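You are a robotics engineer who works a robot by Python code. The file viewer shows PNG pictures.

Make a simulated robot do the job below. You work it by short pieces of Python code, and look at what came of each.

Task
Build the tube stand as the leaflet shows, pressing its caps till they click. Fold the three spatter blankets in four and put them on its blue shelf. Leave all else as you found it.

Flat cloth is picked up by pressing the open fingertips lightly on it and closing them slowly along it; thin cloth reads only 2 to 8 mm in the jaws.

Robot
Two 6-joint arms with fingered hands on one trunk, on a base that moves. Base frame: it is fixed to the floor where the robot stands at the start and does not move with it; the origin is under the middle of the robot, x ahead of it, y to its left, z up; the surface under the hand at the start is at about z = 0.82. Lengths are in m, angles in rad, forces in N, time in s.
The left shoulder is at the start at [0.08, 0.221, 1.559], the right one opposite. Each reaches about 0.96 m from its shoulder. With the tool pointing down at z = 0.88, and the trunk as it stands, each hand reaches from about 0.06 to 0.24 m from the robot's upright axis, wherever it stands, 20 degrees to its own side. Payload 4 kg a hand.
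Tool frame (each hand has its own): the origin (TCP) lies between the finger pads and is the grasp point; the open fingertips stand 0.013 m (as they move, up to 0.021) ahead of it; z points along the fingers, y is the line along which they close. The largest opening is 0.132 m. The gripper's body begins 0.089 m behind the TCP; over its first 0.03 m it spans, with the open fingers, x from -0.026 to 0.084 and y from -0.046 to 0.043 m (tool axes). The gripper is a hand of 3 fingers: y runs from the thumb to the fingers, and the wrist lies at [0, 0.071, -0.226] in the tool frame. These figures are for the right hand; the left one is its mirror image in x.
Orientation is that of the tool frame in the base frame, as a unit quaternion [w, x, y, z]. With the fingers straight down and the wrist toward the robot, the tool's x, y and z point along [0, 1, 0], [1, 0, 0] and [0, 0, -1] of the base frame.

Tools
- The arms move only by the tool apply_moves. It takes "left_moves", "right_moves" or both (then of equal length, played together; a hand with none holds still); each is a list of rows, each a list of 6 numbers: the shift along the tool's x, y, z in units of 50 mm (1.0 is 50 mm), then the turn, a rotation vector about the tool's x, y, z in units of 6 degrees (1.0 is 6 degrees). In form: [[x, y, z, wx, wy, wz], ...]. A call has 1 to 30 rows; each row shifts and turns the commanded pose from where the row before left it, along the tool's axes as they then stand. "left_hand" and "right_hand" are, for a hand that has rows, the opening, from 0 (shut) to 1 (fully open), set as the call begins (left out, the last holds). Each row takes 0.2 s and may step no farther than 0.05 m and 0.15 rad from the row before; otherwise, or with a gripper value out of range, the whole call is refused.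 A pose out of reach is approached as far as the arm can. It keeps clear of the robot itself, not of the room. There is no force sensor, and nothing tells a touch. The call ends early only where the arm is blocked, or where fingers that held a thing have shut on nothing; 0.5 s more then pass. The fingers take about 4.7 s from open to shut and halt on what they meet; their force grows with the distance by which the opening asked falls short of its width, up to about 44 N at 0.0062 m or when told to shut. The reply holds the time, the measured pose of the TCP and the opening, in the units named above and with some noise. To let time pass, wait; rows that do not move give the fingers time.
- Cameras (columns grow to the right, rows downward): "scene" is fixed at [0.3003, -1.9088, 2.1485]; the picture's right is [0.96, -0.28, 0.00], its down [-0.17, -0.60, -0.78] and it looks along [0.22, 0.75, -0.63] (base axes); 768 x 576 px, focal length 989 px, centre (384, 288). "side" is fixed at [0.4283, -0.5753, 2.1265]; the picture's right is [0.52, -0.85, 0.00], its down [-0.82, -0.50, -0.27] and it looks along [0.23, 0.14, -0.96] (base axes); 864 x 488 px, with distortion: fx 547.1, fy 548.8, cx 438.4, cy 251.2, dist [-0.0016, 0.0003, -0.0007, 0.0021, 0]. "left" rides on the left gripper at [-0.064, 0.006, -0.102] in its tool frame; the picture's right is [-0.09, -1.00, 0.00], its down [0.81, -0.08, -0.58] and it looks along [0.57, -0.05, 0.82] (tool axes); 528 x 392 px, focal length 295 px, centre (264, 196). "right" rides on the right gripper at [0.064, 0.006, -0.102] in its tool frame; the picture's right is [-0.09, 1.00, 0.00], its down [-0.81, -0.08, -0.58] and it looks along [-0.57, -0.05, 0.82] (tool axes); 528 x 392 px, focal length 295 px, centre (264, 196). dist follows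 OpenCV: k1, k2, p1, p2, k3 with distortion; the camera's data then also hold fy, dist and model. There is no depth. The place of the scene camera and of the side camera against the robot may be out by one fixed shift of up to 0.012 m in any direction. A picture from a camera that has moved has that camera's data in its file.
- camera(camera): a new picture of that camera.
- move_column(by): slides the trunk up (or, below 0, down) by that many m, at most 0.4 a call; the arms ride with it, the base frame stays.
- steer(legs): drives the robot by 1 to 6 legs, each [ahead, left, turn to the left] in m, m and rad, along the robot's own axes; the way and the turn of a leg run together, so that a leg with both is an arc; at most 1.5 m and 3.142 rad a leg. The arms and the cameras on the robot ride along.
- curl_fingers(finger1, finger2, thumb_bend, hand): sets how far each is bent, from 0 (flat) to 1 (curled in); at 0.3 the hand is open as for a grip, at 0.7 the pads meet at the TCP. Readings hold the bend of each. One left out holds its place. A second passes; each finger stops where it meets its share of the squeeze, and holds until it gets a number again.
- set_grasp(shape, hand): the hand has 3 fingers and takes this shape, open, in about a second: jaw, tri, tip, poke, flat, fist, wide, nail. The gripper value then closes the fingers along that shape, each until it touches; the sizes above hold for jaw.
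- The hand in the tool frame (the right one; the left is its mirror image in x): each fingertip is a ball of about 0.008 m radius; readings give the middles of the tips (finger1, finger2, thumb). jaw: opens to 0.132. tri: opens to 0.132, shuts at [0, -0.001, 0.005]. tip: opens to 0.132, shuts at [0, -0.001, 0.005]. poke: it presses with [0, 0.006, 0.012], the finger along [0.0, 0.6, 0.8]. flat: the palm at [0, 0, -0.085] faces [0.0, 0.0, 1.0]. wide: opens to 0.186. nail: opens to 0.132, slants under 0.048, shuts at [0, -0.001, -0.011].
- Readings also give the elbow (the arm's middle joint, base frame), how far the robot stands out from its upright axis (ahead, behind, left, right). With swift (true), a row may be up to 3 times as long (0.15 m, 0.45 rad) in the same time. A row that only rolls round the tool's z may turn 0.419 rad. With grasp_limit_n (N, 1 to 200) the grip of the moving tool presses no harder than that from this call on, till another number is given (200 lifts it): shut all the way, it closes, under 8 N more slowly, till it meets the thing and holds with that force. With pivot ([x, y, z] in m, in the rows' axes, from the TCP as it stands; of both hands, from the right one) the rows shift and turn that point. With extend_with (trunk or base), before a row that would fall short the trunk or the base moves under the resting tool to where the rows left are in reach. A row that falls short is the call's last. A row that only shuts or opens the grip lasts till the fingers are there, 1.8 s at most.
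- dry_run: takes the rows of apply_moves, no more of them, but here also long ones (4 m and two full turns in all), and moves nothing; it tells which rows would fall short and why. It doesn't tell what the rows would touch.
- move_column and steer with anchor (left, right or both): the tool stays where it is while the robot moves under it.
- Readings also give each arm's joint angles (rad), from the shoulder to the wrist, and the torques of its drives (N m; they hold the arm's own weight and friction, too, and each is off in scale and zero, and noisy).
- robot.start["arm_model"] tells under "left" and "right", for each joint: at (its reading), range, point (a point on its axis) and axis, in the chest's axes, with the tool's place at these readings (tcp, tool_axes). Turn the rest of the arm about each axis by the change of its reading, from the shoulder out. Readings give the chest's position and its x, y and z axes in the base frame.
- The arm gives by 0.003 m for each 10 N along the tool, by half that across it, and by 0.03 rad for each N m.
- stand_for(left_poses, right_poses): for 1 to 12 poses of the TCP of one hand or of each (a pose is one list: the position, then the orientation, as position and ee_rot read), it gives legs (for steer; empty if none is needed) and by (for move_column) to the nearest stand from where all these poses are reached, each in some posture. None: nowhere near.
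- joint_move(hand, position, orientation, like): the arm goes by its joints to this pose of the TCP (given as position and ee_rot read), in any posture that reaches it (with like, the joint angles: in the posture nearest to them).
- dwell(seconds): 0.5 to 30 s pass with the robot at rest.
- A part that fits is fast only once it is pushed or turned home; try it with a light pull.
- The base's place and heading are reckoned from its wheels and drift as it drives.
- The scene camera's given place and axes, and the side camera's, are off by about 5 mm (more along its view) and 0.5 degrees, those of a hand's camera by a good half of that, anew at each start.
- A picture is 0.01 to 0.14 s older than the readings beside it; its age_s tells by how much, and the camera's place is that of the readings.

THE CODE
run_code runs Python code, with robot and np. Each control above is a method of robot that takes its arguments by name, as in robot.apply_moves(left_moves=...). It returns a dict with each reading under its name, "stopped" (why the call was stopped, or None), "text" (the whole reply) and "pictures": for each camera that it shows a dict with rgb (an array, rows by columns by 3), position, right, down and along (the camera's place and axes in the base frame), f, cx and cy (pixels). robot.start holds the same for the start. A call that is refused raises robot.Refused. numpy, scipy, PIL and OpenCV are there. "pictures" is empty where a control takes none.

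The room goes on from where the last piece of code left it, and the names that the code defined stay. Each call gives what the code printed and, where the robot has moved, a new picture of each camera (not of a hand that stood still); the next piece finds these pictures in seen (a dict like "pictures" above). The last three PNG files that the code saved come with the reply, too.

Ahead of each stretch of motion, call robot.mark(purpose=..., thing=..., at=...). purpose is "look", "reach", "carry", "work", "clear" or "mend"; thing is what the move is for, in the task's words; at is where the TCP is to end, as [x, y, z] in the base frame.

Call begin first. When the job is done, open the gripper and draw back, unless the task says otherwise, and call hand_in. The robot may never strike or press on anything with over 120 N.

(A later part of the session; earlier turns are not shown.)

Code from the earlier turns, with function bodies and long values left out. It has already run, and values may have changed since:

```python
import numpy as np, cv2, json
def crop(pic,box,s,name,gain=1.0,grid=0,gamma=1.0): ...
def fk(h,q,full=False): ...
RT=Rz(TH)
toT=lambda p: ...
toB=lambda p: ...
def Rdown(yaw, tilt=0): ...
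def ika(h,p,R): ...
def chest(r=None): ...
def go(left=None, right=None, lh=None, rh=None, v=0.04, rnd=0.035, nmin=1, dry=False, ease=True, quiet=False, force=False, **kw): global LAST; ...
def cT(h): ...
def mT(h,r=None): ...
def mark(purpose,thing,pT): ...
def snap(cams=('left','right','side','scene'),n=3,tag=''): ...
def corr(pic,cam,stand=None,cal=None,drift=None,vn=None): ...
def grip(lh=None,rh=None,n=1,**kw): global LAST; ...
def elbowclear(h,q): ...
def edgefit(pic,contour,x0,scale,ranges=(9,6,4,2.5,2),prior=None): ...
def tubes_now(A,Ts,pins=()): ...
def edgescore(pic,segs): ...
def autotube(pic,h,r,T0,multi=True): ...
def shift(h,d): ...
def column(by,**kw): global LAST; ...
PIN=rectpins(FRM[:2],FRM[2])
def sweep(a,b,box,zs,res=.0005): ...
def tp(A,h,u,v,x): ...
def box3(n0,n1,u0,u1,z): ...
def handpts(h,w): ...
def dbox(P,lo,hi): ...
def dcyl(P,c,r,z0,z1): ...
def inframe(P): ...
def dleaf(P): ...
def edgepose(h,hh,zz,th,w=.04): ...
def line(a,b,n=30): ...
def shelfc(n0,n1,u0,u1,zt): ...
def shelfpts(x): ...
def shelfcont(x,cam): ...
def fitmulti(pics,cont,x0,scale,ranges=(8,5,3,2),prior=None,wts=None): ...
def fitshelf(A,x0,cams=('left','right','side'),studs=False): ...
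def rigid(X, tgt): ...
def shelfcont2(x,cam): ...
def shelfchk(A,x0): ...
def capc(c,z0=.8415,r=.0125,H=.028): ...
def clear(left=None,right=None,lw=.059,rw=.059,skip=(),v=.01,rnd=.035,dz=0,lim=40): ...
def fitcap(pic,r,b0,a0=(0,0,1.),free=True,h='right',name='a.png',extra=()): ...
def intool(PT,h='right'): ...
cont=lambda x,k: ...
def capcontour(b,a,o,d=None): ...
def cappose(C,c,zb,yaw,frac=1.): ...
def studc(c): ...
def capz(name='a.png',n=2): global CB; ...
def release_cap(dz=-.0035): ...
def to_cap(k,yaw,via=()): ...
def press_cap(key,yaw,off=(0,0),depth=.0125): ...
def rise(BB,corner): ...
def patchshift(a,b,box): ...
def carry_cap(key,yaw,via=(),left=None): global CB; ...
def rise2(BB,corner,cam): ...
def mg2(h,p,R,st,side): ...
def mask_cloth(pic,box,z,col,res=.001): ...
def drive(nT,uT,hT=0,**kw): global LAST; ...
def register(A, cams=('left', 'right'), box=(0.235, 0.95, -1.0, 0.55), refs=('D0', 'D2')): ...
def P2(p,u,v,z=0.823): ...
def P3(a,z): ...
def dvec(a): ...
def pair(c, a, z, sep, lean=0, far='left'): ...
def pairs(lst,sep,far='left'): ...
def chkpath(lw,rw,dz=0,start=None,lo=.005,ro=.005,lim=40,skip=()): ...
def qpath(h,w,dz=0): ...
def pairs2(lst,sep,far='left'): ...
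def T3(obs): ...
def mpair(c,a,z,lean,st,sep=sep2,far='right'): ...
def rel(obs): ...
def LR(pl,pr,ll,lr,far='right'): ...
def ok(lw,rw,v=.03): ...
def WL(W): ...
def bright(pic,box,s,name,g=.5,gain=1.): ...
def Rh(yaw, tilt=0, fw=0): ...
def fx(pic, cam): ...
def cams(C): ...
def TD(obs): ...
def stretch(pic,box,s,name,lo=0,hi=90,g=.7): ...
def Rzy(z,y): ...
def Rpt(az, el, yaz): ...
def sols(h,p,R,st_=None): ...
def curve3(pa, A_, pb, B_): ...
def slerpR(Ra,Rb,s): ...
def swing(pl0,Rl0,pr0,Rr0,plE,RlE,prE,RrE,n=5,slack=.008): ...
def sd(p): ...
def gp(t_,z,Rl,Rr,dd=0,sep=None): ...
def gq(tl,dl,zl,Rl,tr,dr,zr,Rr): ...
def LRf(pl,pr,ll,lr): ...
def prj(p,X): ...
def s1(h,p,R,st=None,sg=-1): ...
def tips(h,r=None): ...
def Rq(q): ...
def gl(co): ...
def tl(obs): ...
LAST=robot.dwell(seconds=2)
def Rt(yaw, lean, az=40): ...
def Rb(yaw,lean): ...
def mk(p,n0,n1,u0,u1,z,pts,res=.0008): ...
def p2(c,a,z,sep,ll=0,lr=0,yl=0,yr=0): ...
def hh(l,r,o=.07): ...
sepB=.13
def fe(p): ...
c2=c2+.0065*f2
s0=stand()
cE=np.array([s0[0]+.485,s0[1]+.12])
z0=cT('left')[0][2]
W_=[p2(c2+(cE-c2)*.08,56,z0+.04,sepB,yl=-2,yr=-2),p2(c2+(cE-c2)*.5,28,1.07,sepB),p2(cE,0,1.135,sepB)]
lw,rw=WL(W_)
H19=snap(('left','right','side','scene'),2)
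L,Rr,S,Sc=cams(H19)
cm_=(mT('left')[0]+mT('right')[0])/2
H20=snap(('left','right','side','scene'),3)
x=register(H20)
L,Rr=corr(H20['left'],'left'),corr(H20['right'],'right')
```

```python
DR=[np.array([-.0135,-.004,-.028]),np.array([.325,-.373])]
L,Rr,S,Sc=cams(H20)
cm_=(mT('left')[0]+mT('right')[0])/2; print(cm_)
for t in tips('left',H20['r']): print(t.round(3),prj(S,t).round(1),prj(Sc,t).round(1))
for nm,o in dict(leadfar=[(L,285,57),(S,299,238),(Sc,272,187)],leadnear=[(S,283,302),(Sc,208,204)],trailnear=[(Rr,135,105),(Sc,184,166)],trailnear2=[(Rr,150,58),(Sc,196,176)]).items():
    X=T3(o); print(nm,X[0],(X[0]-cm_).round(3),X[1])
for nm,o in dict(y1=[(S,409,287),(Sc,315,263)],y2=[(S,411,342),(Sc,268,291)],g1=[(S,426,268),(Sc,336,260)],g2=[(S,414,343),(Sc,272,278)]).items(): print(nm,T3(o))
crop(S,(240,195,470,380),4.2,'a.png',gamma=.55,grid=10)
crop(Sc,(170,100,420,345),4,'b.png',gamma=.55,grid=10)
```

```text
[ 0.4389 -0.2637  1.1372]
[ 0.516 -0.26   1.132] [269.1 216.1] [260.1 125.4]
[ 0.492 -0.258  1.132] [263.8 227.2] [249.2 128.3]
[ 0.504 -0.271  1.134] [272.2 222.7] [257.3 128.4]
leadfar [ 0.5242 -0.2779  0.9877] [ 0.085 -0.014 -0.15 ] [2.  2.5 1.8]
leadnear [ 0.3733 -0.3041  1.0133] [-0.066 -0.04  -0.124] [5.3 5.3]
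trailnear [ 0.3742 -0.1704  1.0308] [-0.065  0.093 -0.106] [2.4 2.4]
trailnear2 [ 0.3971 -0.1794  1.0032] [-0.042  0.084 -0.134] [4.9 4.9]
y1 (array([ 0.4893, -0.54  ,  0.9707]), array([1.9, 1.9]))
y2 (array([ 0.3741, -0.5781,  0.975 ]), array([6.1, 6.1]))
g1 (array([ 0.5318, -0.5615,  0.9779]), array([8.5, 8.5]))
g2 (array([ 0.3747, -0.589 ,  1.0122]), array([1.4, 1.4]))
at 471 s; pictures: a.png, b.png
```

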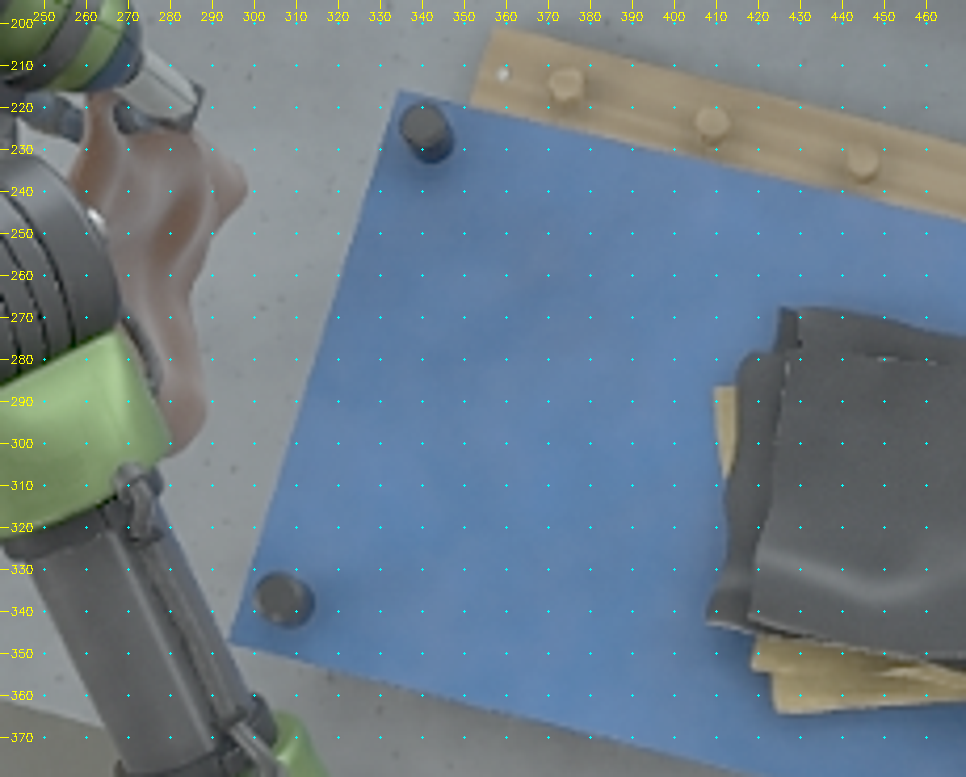

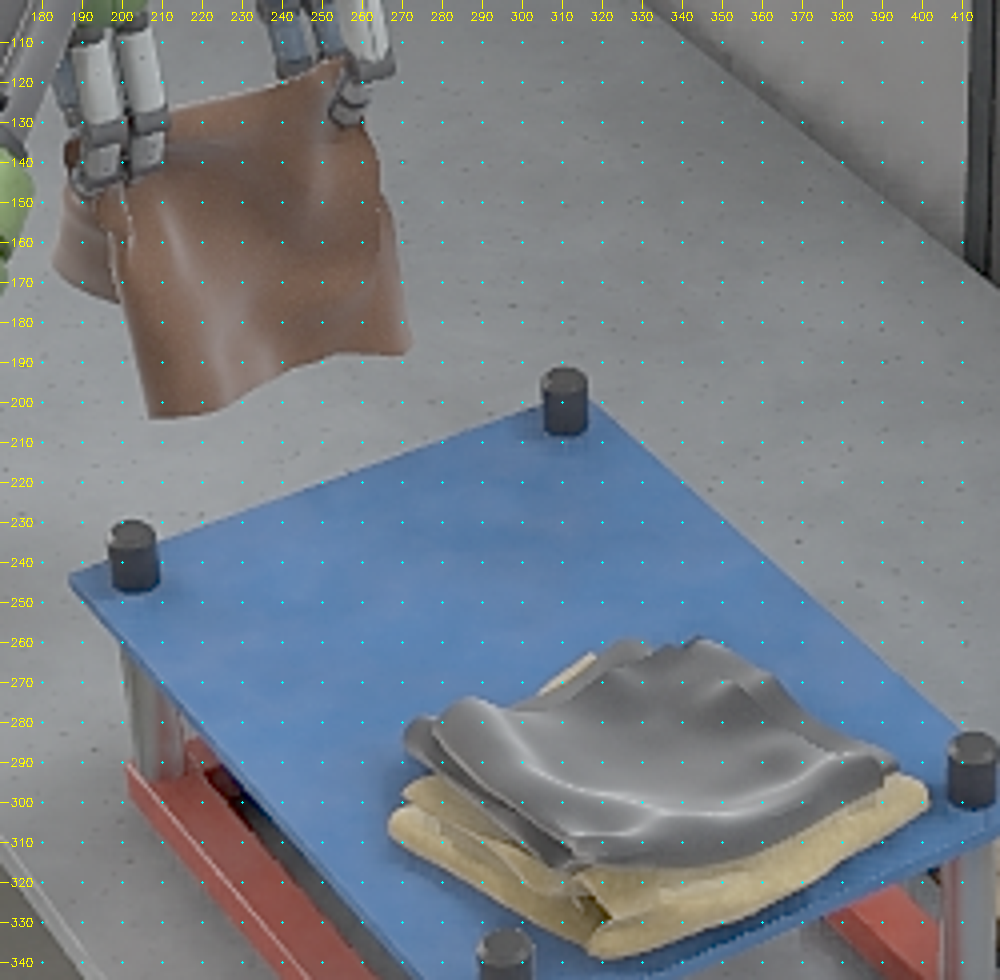

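```python
lst=[((.440,-.268),1.5,1.085,0),((.442,-.295),2.5,1.056,-2),((.445,-.36),3,1.046,-6),((.449,-.43),3,1.03,-9),((.451,-.475),3,1.011,-9)]
W_=[p2(c,a,z,sepB,l,l) for c,a,z,l in lst]
lw,rw=WL(W_); qpath('left',lw); qpath('right',rw); clear(lw,rw,.005,.005)
if ok(lw,rw,.02):
    mark('carry','folded brown spatter blanket',(.387,-.50,.995))
    go(lw,rw,v=.02,rnd=.025)
H21=snap(('left','right','side','scene'),2)
L,Rr,S,Sc=cams(H21)
crop(S,(260,195,490,380),4.2,'a.png',gamma=.55,grid=10)
crop(Sc,(170,130,420,345),4,'b.png',gamma=.55,grid=10)
```

```text
left [ 0.505 -0.266  1.085] [-0.08  0.28  1.62  0.71 -1.77  1.85] m 0.24 ec 0.31
   left [ 0.507 -0.292  1.056] [-0.15  0.28  1.55  0.66 -1.67  1.86] m 0.34 ec 0.30
   left [ 0.51  -0.357  1.046] [-0.31  0.33  1.46  0.56 -1.56  1.97] m 0.44 ec 0.31
   left [ 0.514 -0.427  1.03 ] [-0.45  0.42  1.27  0.48 -1.44  2.06] m 0.57 ec 0.32
   left [ 0.516 -0.472  1.011] [-0.53  0.5   1.1   0.47 -1.32  2.08] m 0.69 ec 0.33
   right [ 0.375 -0.27   1.085] [-0.65  0.17  1.77  0.54 -1.49  2.3 ] m 0.52 ec 0.24
   right [ 0.377 -0.298  1.056] [-0.58  0.1   1.76  0.61 -1.45  2.18] m 0.56 ec 0.23
   right [ 0.38  -0.363  1.046] [-0.39  0.    1.83  0.74 -1.51  2.01] m 0.50 ec 0.21
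   right [ 0.384 -0.433  1.03 ] [-0.18 -0.06  1.83  0.84 -1.6   1.82] m 0.41 ec 0.20
   right [ 0.386 -0.478  1.011] [-0.05 -0.07  1.79  0.86 -1.66  1.7 ] m 0.35 ec 0.20
left margin 0.13 jump 0.04 elbow 0.302 {'shelf': (29.6, 0.97, 0.0), 'capped': (36.6, 0.67, 9.0)}
right margin 0.35 jump 0.03 elbow 0.201 {'shelf': (28.6, 0.97, 9.0)}
hand-hand -1
dry: OK 16
left rows 16 margin 0.14 jump 0.07 q [-0.53  0.5   1.1   0.47 -1.32  2.08]
right rows 16 margin 0.35 jump 0.06 q [-0.05 -0.07  1.79  0.86 -1.66  1.7 ]
left T[ 0.5156 -0.4719  1.0103] w0.0032 err(mm) [-0.3 -0.3 -0.7] rot(deg) [-0.  -0.   0.1]
right T[ 0.3868 -0.4779  1.0114] w0.0046 err(mm) [0.7 0.5 0.4] rot(deg) [ 0.4 -0.  -0.5]
at 475 s; pictures: scene, right, left, side, a.png, b.png
```

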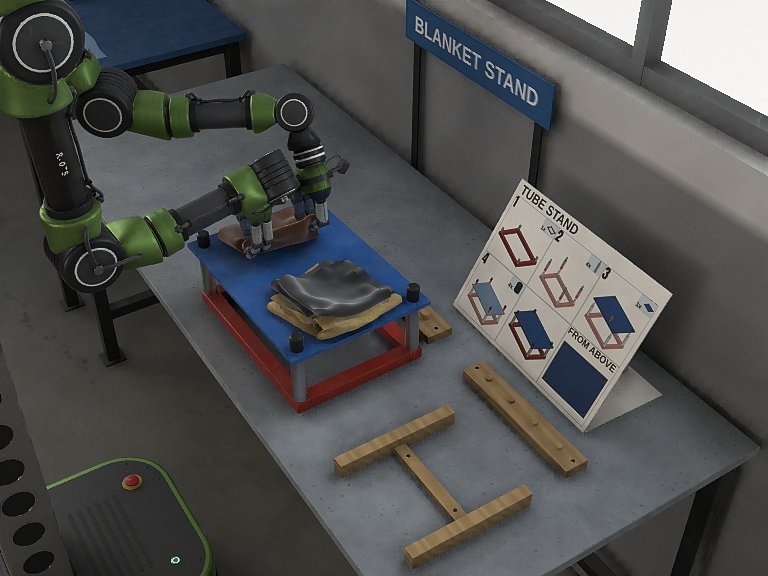

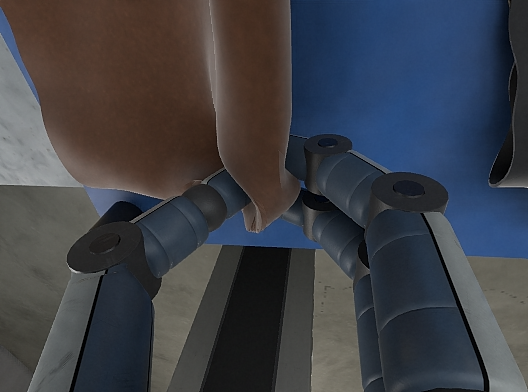

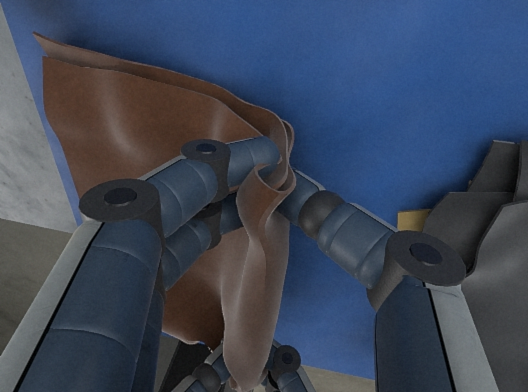

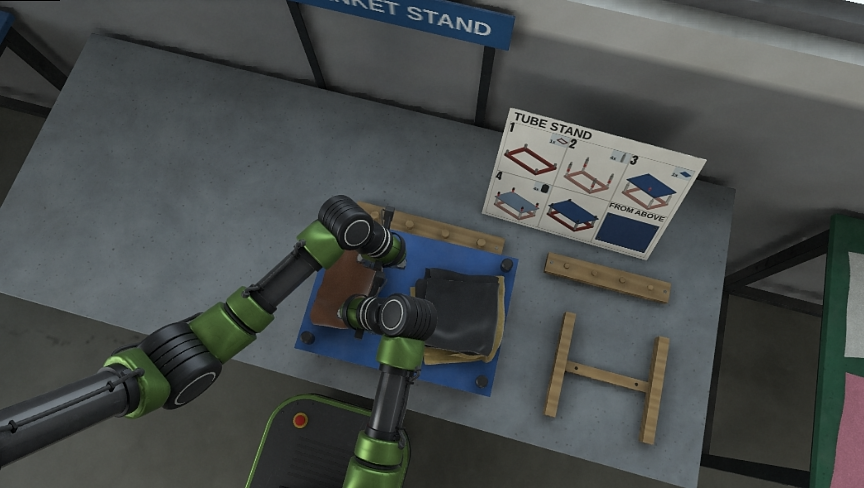

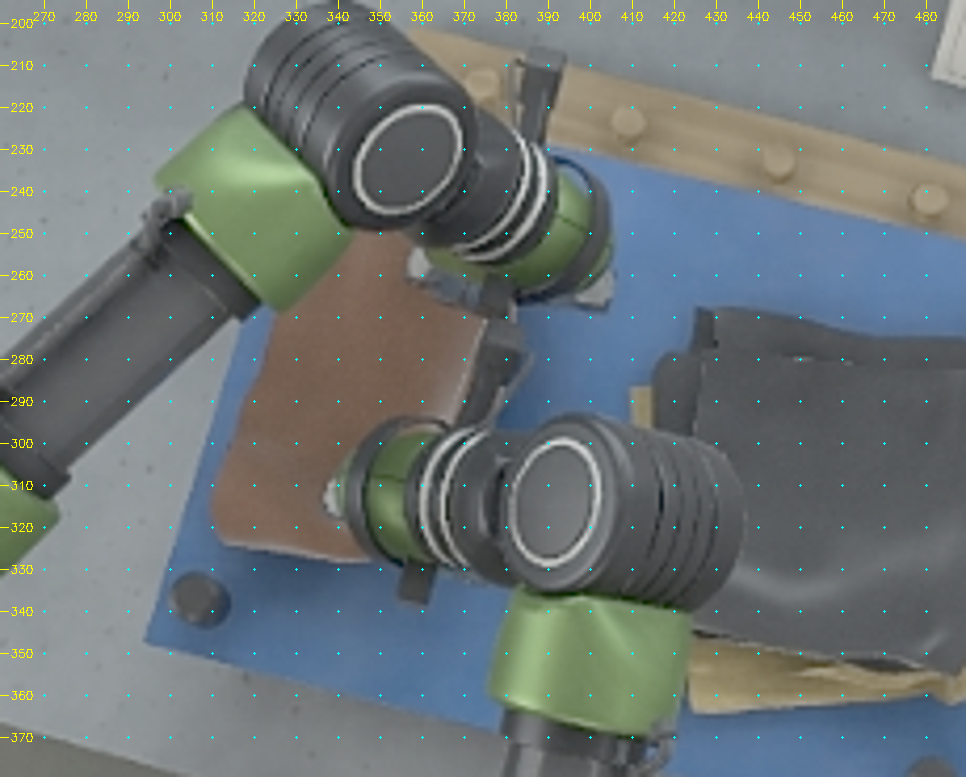

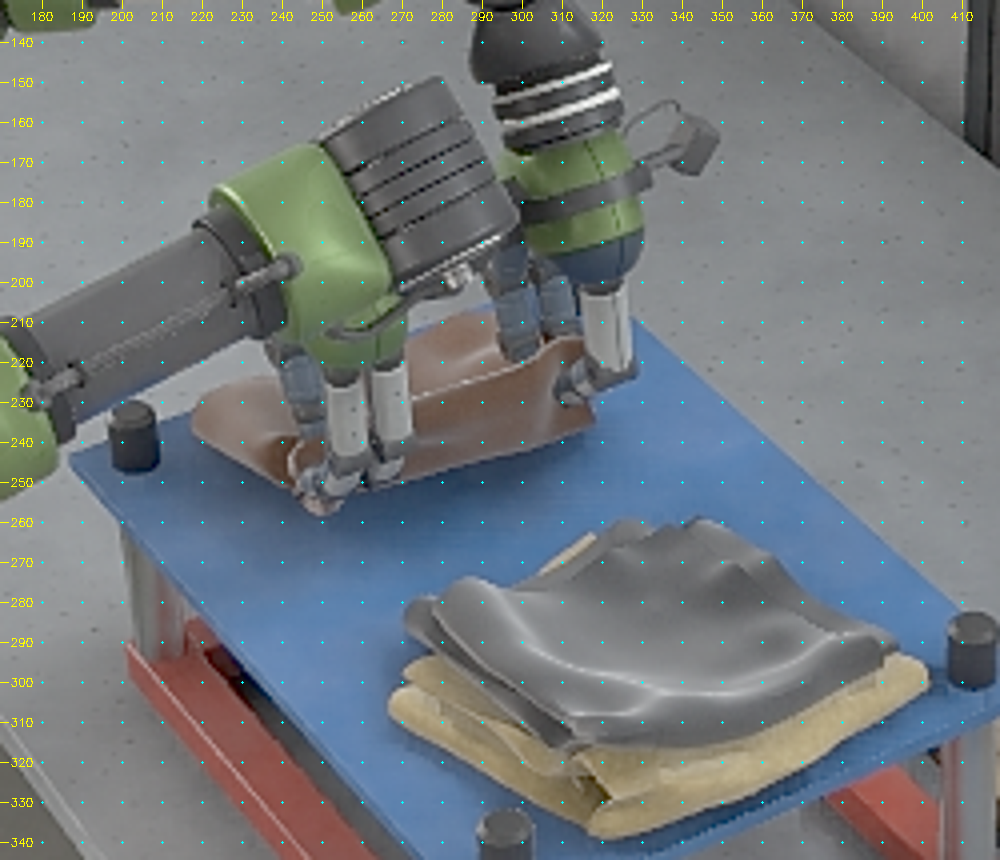

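```python
print('BR',P2(L,33,33,.972),'TL',P2(L,43,57,.982),'edge',P2(L,25,90,.9678),P2(L,78,228,.9678))
print('near ends',P2(S,309.5,318,.995),P2(S,312,323.5,.99),P2(S,322,280,.985),'shelf edge',P2(S,303,316,.9678))
print('stack: yellow',P2(L,398,212,.972),'gray',P2(L,444,194,.99),P2(L,493,141,.99),'near gray',P2(Rr,490,183,1.005),P2(Rr,510,100,1.005),P2(Rr,506,30,1.0))
print('fold',P2(L,294,130,.975))
```

```text
BR [ 0.547  -0.3529  0.972 ] TL [ 0.5402 -0.3639  0.982 ] edge [ 0.5166 -0.3352  0.9678] [ 0.4202 -0.3433  0.9678]
near ends [ 0.3645 -0.3648  0.995 ] [ 0.3556 -0.3725  0.99  ] [ 0.4495 -0.3595  0.985 ] shelf edge [ 0.3668 -0.3427  0.9678]
stack: yellow [ 0.4926 -0.5437  0.972 ] gray [ 0.5182 -0.5496  0.99  ] [ 0.5449 -0.5552  0.99  ] near gray [ 0.386  -0.5656  1.005 ] [ 0.4176 -0.5601  1.005 ] [ 0.4369 -0.5538  1.    ]
fold [ 0.5274 -0.4796  0.975 ]
at 475 s; pictures: none, as the robot has not moved
```

```python
f_=p2((.452,-.487),3,.997,sepB,-10,-10)
W_=[p2((.4535,-.514),3,1.004,sepB,-6,-6),p2((.4545,-.529),3,1.035,sepB,-2,-2),p2((.452,-.525),3,1.085,.15,0,0)]
lw,rw=WL(W_)
lw.append((np.array([.47,-.30,1.15]),Rdown(105))); rw.append((np.array([.37,-.62,1.14]),Rdown(-105)))
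lw.insert(3,(np.array([.525,-.45,1.13]),Rdown(98))); rw.insert(3,(np.array([.372,-.57,1.125]),Rdown(-97)))
qpath('left',lw); qpath('right',rw); clear([f_[0]]+lw,[f_[1]]+rw,.028,.028)
if ok([f_[0]]+lw,[f_[1]]+rw,.025):
    mark('carry','folded brown spatter blanket',f_[1][0])
    go([f_[0]],[f_[1]],v=.01,ease=False)
    mark('clear','folded brown spatter blanket',rw[-1][0])
    grip(.2,.2)
    go(lw,rw,v=.025,rnd=.02)
H22=snap(('left','right','side','scene'),3)
L,Rr,S,Sc=cams(H22)
crop(S,(280,195,530,405),4,'a.png',gamma=.55,grid=10)
crop(Sc,(170,150,440,360),3.8,'b.png',gamma=.55,grid=10)
```

```text
left [ 0.518 -0.511  1.004] [-0.57  0.55  0.98  0.52 -1.22  2.07] m 0.79 ec 0.34
   left [ 0.519 -0.526  1.035] [-0.56  0.54  1.08  0.57 -1.26  2.09] m 0.75 ec 0.34
   left [ 0.527 -0.521  1.085] [-0.54  0.54  1.22  0.59 -1.37  2.14] m 0.63 ec 0.34
   left [ 0.525 -0.45   1.13 ] [-0.43  0.45  1.49  0.58 -1.54  2.23] m 0.47 ec 0.33
   left [ 0.47 -0.3   1.15] [-0.17  0.22  1.91  0.64 -1.76  2.23] m 0.25 ec 0.28
   right [ 0.389 -0.517  1.004] [ 0.02 -0.07  1.79  0.81 -1.71  1.64] m 0.29 ec 0.20
   right [ 0.39  -0.532  1.035] [ 0.02 -0.06  1.88  0.75 -1.8   1.7 ] m 0.21 ec 0.20
   right [ 0.377 -0.529  1.085] [-0.01 -0.06  2.04  0.74 -1.9   1.83] m 0.11 ec 0.20
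   right [ 0.372 -0.57   1.125] [ 0.11 -0.06  2.17  0.77 -1.96  1.96] m 0.05 ec 0.20
   right [ 0.37 -0.62  1.14] [ 0.26 -0.05  2.21  0.78 -2.    1.99] m 0.01 ec 0.21
left margin 0.25 jump 0.05 elbow 0.282 {'shelf': (15.5, 0.05, 0.0)}
right margin 0.01 jump 0.03 elbow 0.201 {'shelf': (14.5, 0.05, 9.0)}
hand-hand 0
dry: OK 17
left rows 2 margin 0.72 jump 0.07 q [-0.55  0.53  1.    0.46 -1.26  2.07]
right rows 2 margin 0.35 jump 0.04 q [-0.01 -0.07  1.75  0.88 -1.66  1.64]
left T[ 0.5164 -0.4845  0.9961] w0.0032 err(mm) [-0.5 -0.9 -0.9] rot(deg) [0.  0.  0.1]
right T[ 0.3874 -0.4903  0.9974] w0.0046 err(mm) [0.3 0.1 0.4] rot(deg) [ 0.1 -0.1 -0.3]
left T[ 0.5173 -0.4842  0.9965] w0.0261 err(mm) [ 0.4 -0.6 -0.5] rot(deg) [ 0.  -0.1  0.1]
right T[ 0.3881 -0.4899  0.9959] w0.0173 err(mm) [ 1.   0.5 -1.1] rot(deg) [-0.  -0.2 -0.2]
left rows 16 margin 0.25 jump 0.09 q [-0.17  0.22  1.91  0.64 -1.76  2.23]
right rows 16 margin 0.01 jump 0.08 q [ 0.26 -0.05  2.21  0.78 -2.    1.99]
left T[ 0.4695 -0.3005  1.1502] w0.0260 err(mm) [-0.5 -0.5  0.2] rot(deg) [-0.1  0.1 -0.2]
right T[ 0.3709 -0.62    1.1387] w0.0153 err(mm) [ 0.9 -0.  -1.3] rot(deg) [ 0.3  0.2 -0.2]
at 482 s; pictures: scene, right, left, side, a.png, b.png
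```

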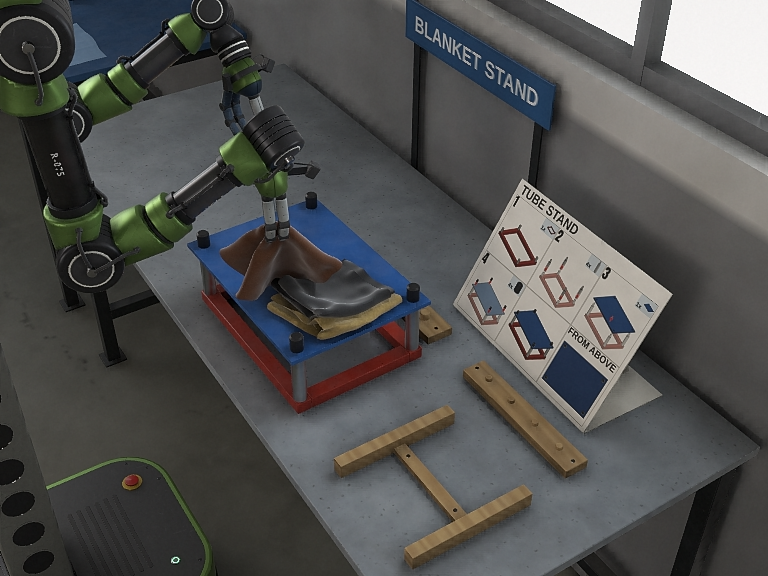

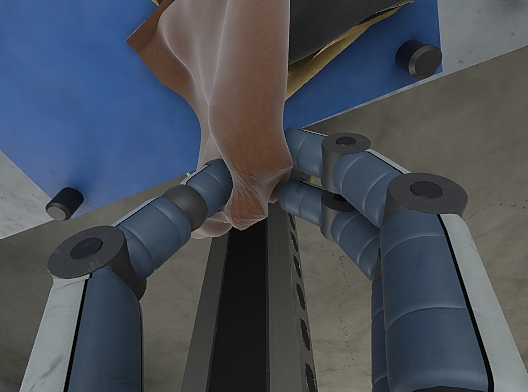

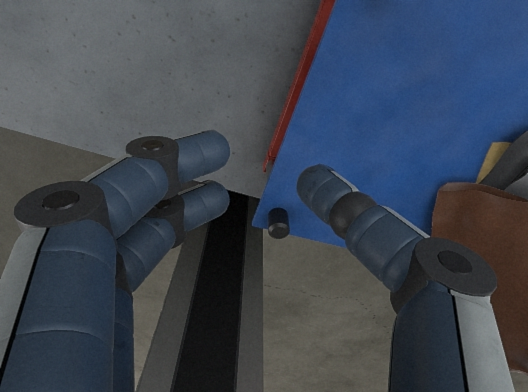

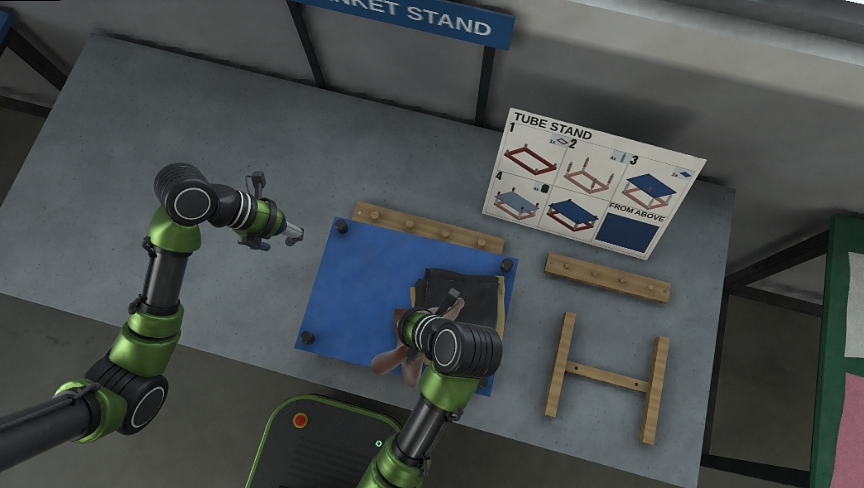

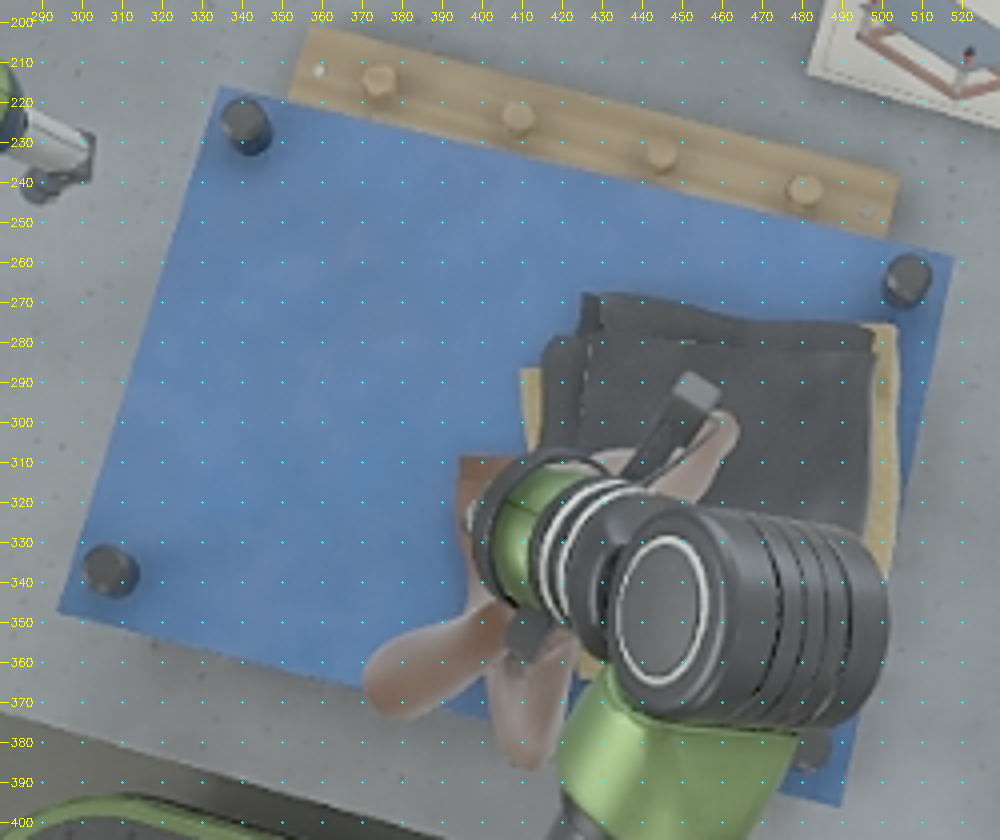

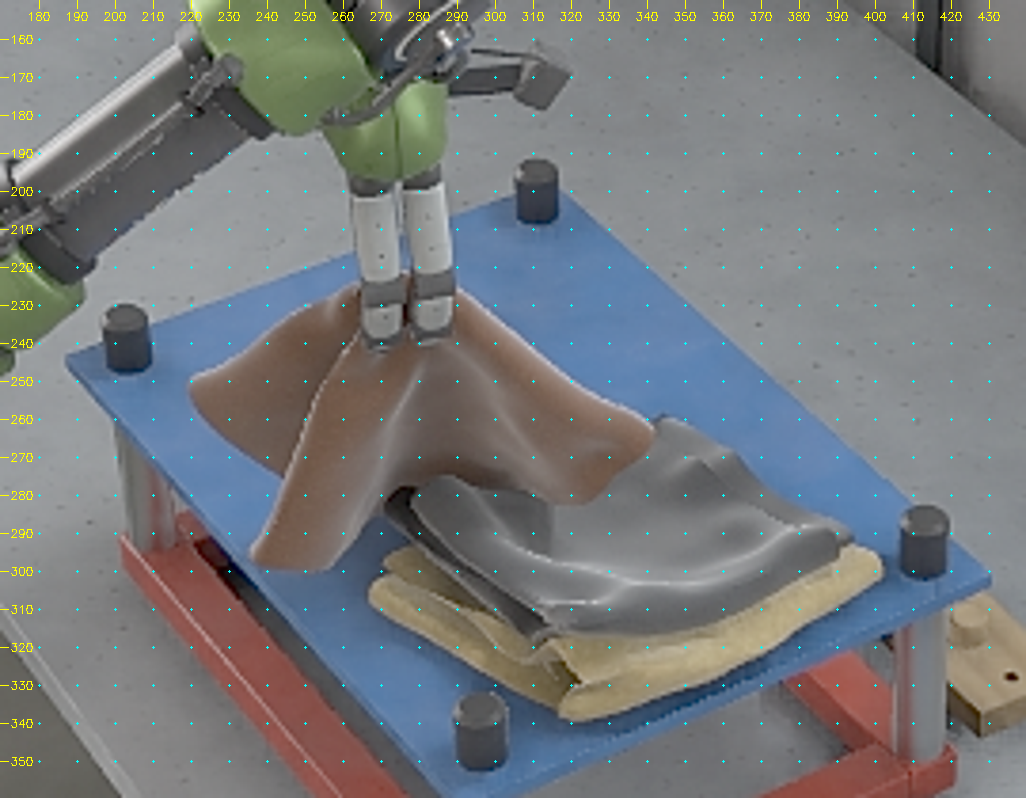

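```python
print({k:v for k,v in LAST.items() if k.startswith('right') and k not in('right_joint torques',)})
crop(Rr,(150,60,380,270),4.4,'a.png',gamma=.6,grid=10)
crop(Rr,(100,0,460,130),2.8,'b.png',gamma=.55,grid=20)
crop(L,(400,110,528,392),3.4,'c.png',gamma=.55,grid=20)
```

```text
{'right_position': [0.53, -0.491, 1.1387], 'right_ee_rot': [-0.002, 1.0, 0.01, -0.002], 'right_gripper_width': 0.0153, 'right_shape': 'jaw', 'right_bend': [0.65, 0.66, 0.65], 'right_fingertips': [[0.0122, 0.0153, 0.0057], [-0.0114, 0.0147, 0.0053], [-0.0002, -0.0163, 0.0037]], 'right_joint angles': [0.271, -0.061, 0.0, 2.217, 0.789, -1.998, 1.984], 'right_elbow': [0.223, -0.573, 1.208], "right joints allow a turn about the tool's z of": [1.222, 0.0]}
at 482 s; pictures: a.png, b.png, c.png
```

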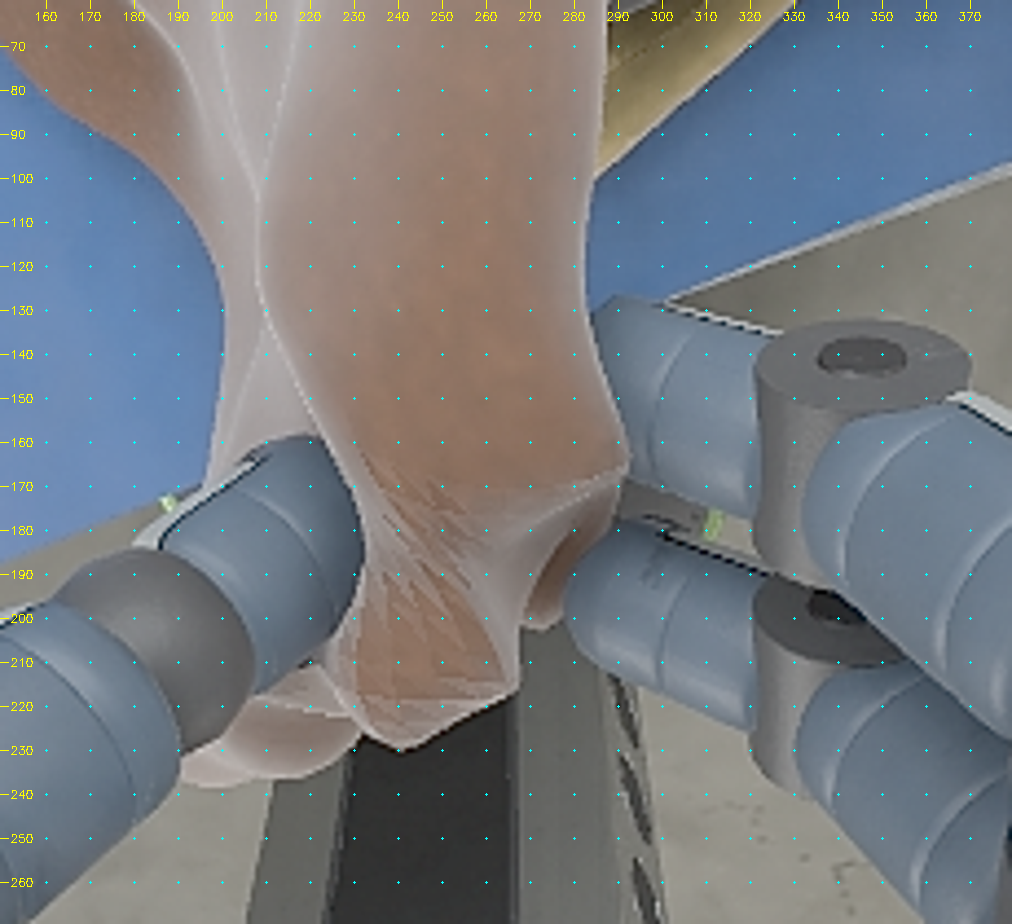

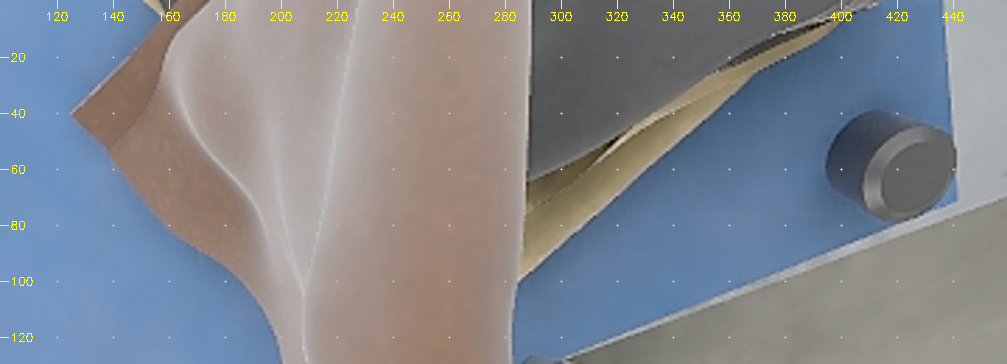

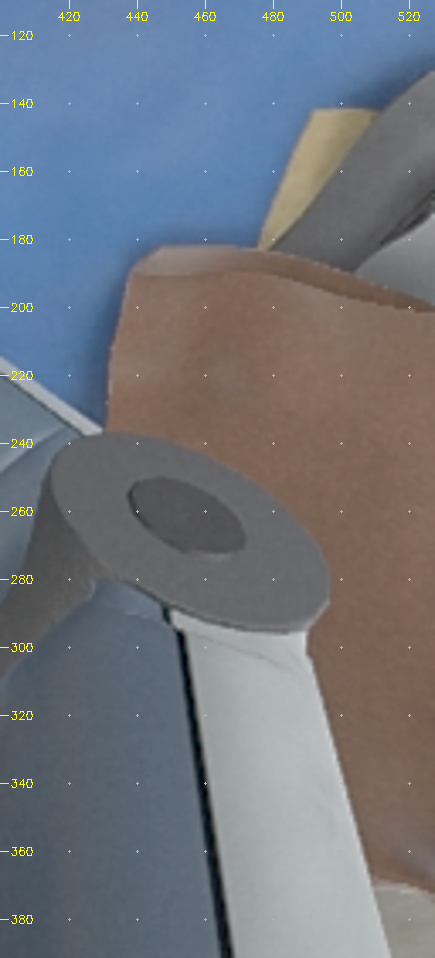

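```python
print('F end',T3([(S,461,301),(Sc,341,263)]),'corner',T3([(S,394,309),(Rr,125,40),(L,445,184)]),'N1',T3([(S,412,386),(Sc,236,296)]),'N2',T3([(S,371,366),(Sc,220,251)]))
rw=[(np.array([.378,-.605,1.175]),Rh(-102,0,16)),(np.array([.385,-.50,1.195]),Rh(-96,0,24)),(np.array([.385,-.36,1.185]),Rh(-91,0,25)),(np.array([.38,-.265,1.15]),Rh(-88,0,24))]
lw=[(np.array([.51,-.275,1.155]),Rdown(102)),(np.array([.565,-.24,1.16]),Rdown(98)),(np.array([.585,-.235,1.155]),Rdown(95)),(np.array([.58,-.25,1.14]),Rdown(92))]
qpath('left',lw); qpath('right',rw); clear(lw,rw,.05,.005); print(ok(lw,rw,.03))
```

```text
F end (array([ 0.48  , -0.6579,  1.0502]), array([1.7, 1.7])) corner (array([ 0.4359, -0.5263,  0.9758]), array([1.4, 1.9, 1.1])) N1 (array([ 0.293 , -0.6105,  1.0183]), array([1.5, 1.5])) N2 (array([ 0.3041, -0.5266,  1.0614]), array([2.3, 2.3]))
   left [ 0.51  -0.275  1.155] [-0.1   0.32  1.78  0.69 -1.8   2.13] m 0.21 ec 0.32
   left [ 0.565 -0.24   1.16 ] [-0.02  0.47  1.56  0.72 -1.83  1.98] m 0.18 ec 0.37
   left [ 0.585 -0.235  1.155] [-0.01  0.53  1.45  0.72 -1.83  1.9 ] m 0.18 ec 0.39
   left [ 0.58 -0.25  1.14] [-0.04  0.51  1.43  0.72 -1.82  1.86] m 0.19 ec 0.38
   right [ 0.378 -0.605  1.175] [ 0.26 -0.16  2.39  0.8  -1.86  1.83] m 0.15 ec 0.17
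   right [ 0.385 -0.5    1.195] [-0.14 -0.19  2.46  0.61 -1.64  1.92] m 0.11 ec 0.17
   right [ 0.385 -0.36   1.185] [-0.6  -0.06  2.29  0.34 -1.49  2.15] m 0.27 ec 0.20
   right [ 0.38  -0.265  1.15 ] [-0.8   0.06  2.05  0.23 -1.36  2.25] m 0.51 ec 0.21
left margin 0.18 jump 0.03 elbow 0.284 {}
right margin 0.01 jump 0.04 elbow 0.167 {}
hand-hand -8
dry: OK 16
True
at 482 s; pictures: scene, side
```

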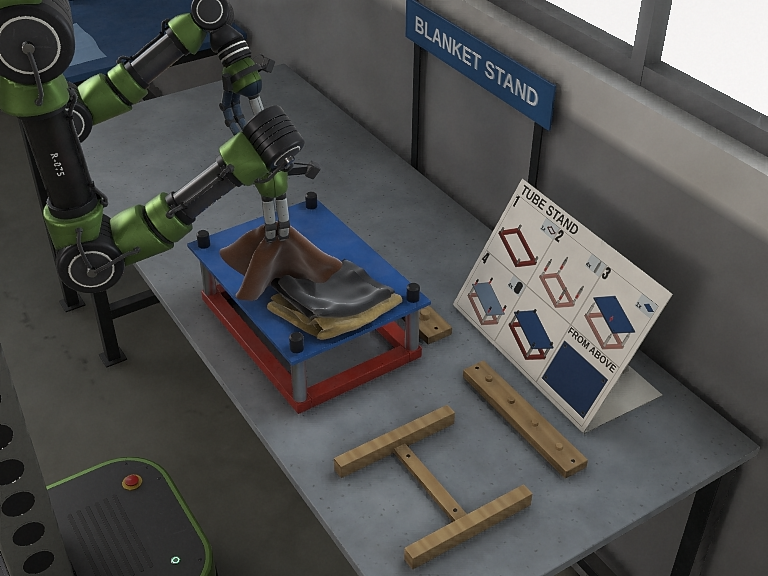

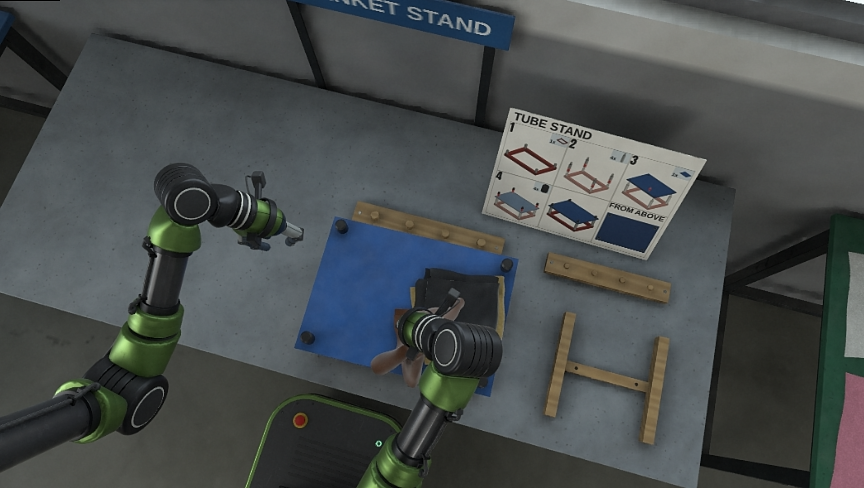

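```python
def body(h,p,R,o):
    c,Rc=chest(); s=ika(h,Rc.T@(toB(p)-c),Rc.T@RT@R); s=[q for q in s if q[4]<0 and abs(q[0])<1.9]; q=s[0]
    H=handpts(h,o); Pp=p+H[:,:3]@R.T; pts=toT(c+fk(h,q,True)[2]@Rc.T)
    return np.vstack([Pp]+[pts[2]+(pts[4]-pts[2])*s_ for s_ in(0,.25,.5,.75)]),np.r_[H[:,3],.08,.06,.05,.05]
def hh2(l,r,lo=.05,ro=.005):
    (a,ra),(b,rb)=body('left',*l,lo),body('right',*r,ro)
    D=np.linalg.norm(a[:,None]-b[None],axis=2)-ra[:,None]-rb[None]; i,j=np.unravel_index(D.argmin(),D.shape)
    return round(1000*D.min()),int(i),int(j),a[i].round(2),b[j].round(2)
for l_,r_ in zip(lw,rw): print(hh2(l_,r_))
for fw in(24,15,8):
  for pr_ in((.38,-.275,1.14),):
    print(fw,[hh2((np.array(pl_),Rdown(y_)),(np.array(pr_),Rh(-88,0,fw)))[:3] for pl_,y_ in(((.57,-.25,1.15),92),((.56,-.23,1.17),92),((.51,-.27,1.10),92),((.50,-.27,1.08),92))])
```

```text
(254, 5, 5, array([ 0.52, -0.33,  1.2 ]), array([ 0.37, -0.56,  1.22]))
(224, 31, 27, array([ 0.23, -0.17,  1.27]), array([ 0.33, -0.5 ,  1.31]))
(86, 31, 27, array([ 0.25, -0.17,  1.28]), array([ 0.33, -0.36,  1.3 ]))
(-8, 32, 27, array([ 0.33, -0.17,  1.3 ]), array([ 0.33, -0.26,  1.26]))
24 [(5, 32, 27), (17, 32, 27), (-3, 33, 27), (-7, 33, 27)]
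15 [(6, 32, 27), (18, 32, 27), (-6, 33, 27), (-6, 33, 27)]
8 [(9, 32, 27), (22, 32, 27), (-4, 33, 27), (-2, 33, 27)]
at 482 s; pictures: none, as the robot has not moved
```

```python
rw=[(np.array([.378,-.605,1.175]),Rh(-102,0,16)),(np.array([.385,-.50,1.195]),Rh(-95,0,22)),(np.array([.385,-.37,1.185]),Rh(-85,0,22)),(np.array([.38,-.28,1.15]),Rh(-78,0,18))]
lw=[(np.array([.495,-.28,1.155]),Rdown(104)),(np.array([.535,-.245,1.165]),Rdown(103)),(np.array([.555,-.22,1.165]),Rdown(102)),(np.array([.555,-.215,1.16]),Rdown(102))]
print(hh2(lw[-1],rw[-1])); clear(lw,rw,.05,.005)
if ok(lw,rw,.028):
    mark('mend','folded brown spatter blanket',rw[-1][0])
    r=grip(rh=0)
    go(lw,rw,lh=.4,v=.028)
H23=snap(('left','right','side','scene'),2)
L,Rr,S,Sc=cams(H23)
crop(Sc,(140,80,440,360),3.4,'b.png',gamma=.55,grid=10)
crop(L,(120,80,420,392),3,'a.png',gamma=.55,grid=20)
```

```text
(27, 32, 27, array([ 0.3 , -0.16,  1.29]), array([ 0.34, -0.28,  1.27]))
left margin 0.17 jump 0.02 elbow 0.283 {}
right margin 0.01 jump 0.04 elbow 0.171 {}
hand-hand 27
dry: OK 17
right T[ 0.3707 -0.6201  1.1386] w0.0139 err(mm) [ 0.7 -0.1 -1.4] rot(deg) [ 0.3  0.2 -0.2]
left rows 17 margin 0.17 jump 0.03 q [ 0.02  0.43  1.62  0.72 -1.84  2.01]
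right rows 17 margin 0.02 jump 0.1 q [-0.72  0.11  2.03  0.4  -1.56  2.11]
left T[ 0.5547 -0.215   1.1599] w0.0523 err(mm) [-0.3 -0.  -0.1] rot(deg) [-0.2 -0.1 -0.1]
right T[ 0.381  -0.28    1.1492] w0.0129 err(mm) [ 1.   0.  -0.8] rot(deg) [-0.1 -0.3 -0.2]
at 488 s; pictures: scene, right, left, side, b.png, a.png
```

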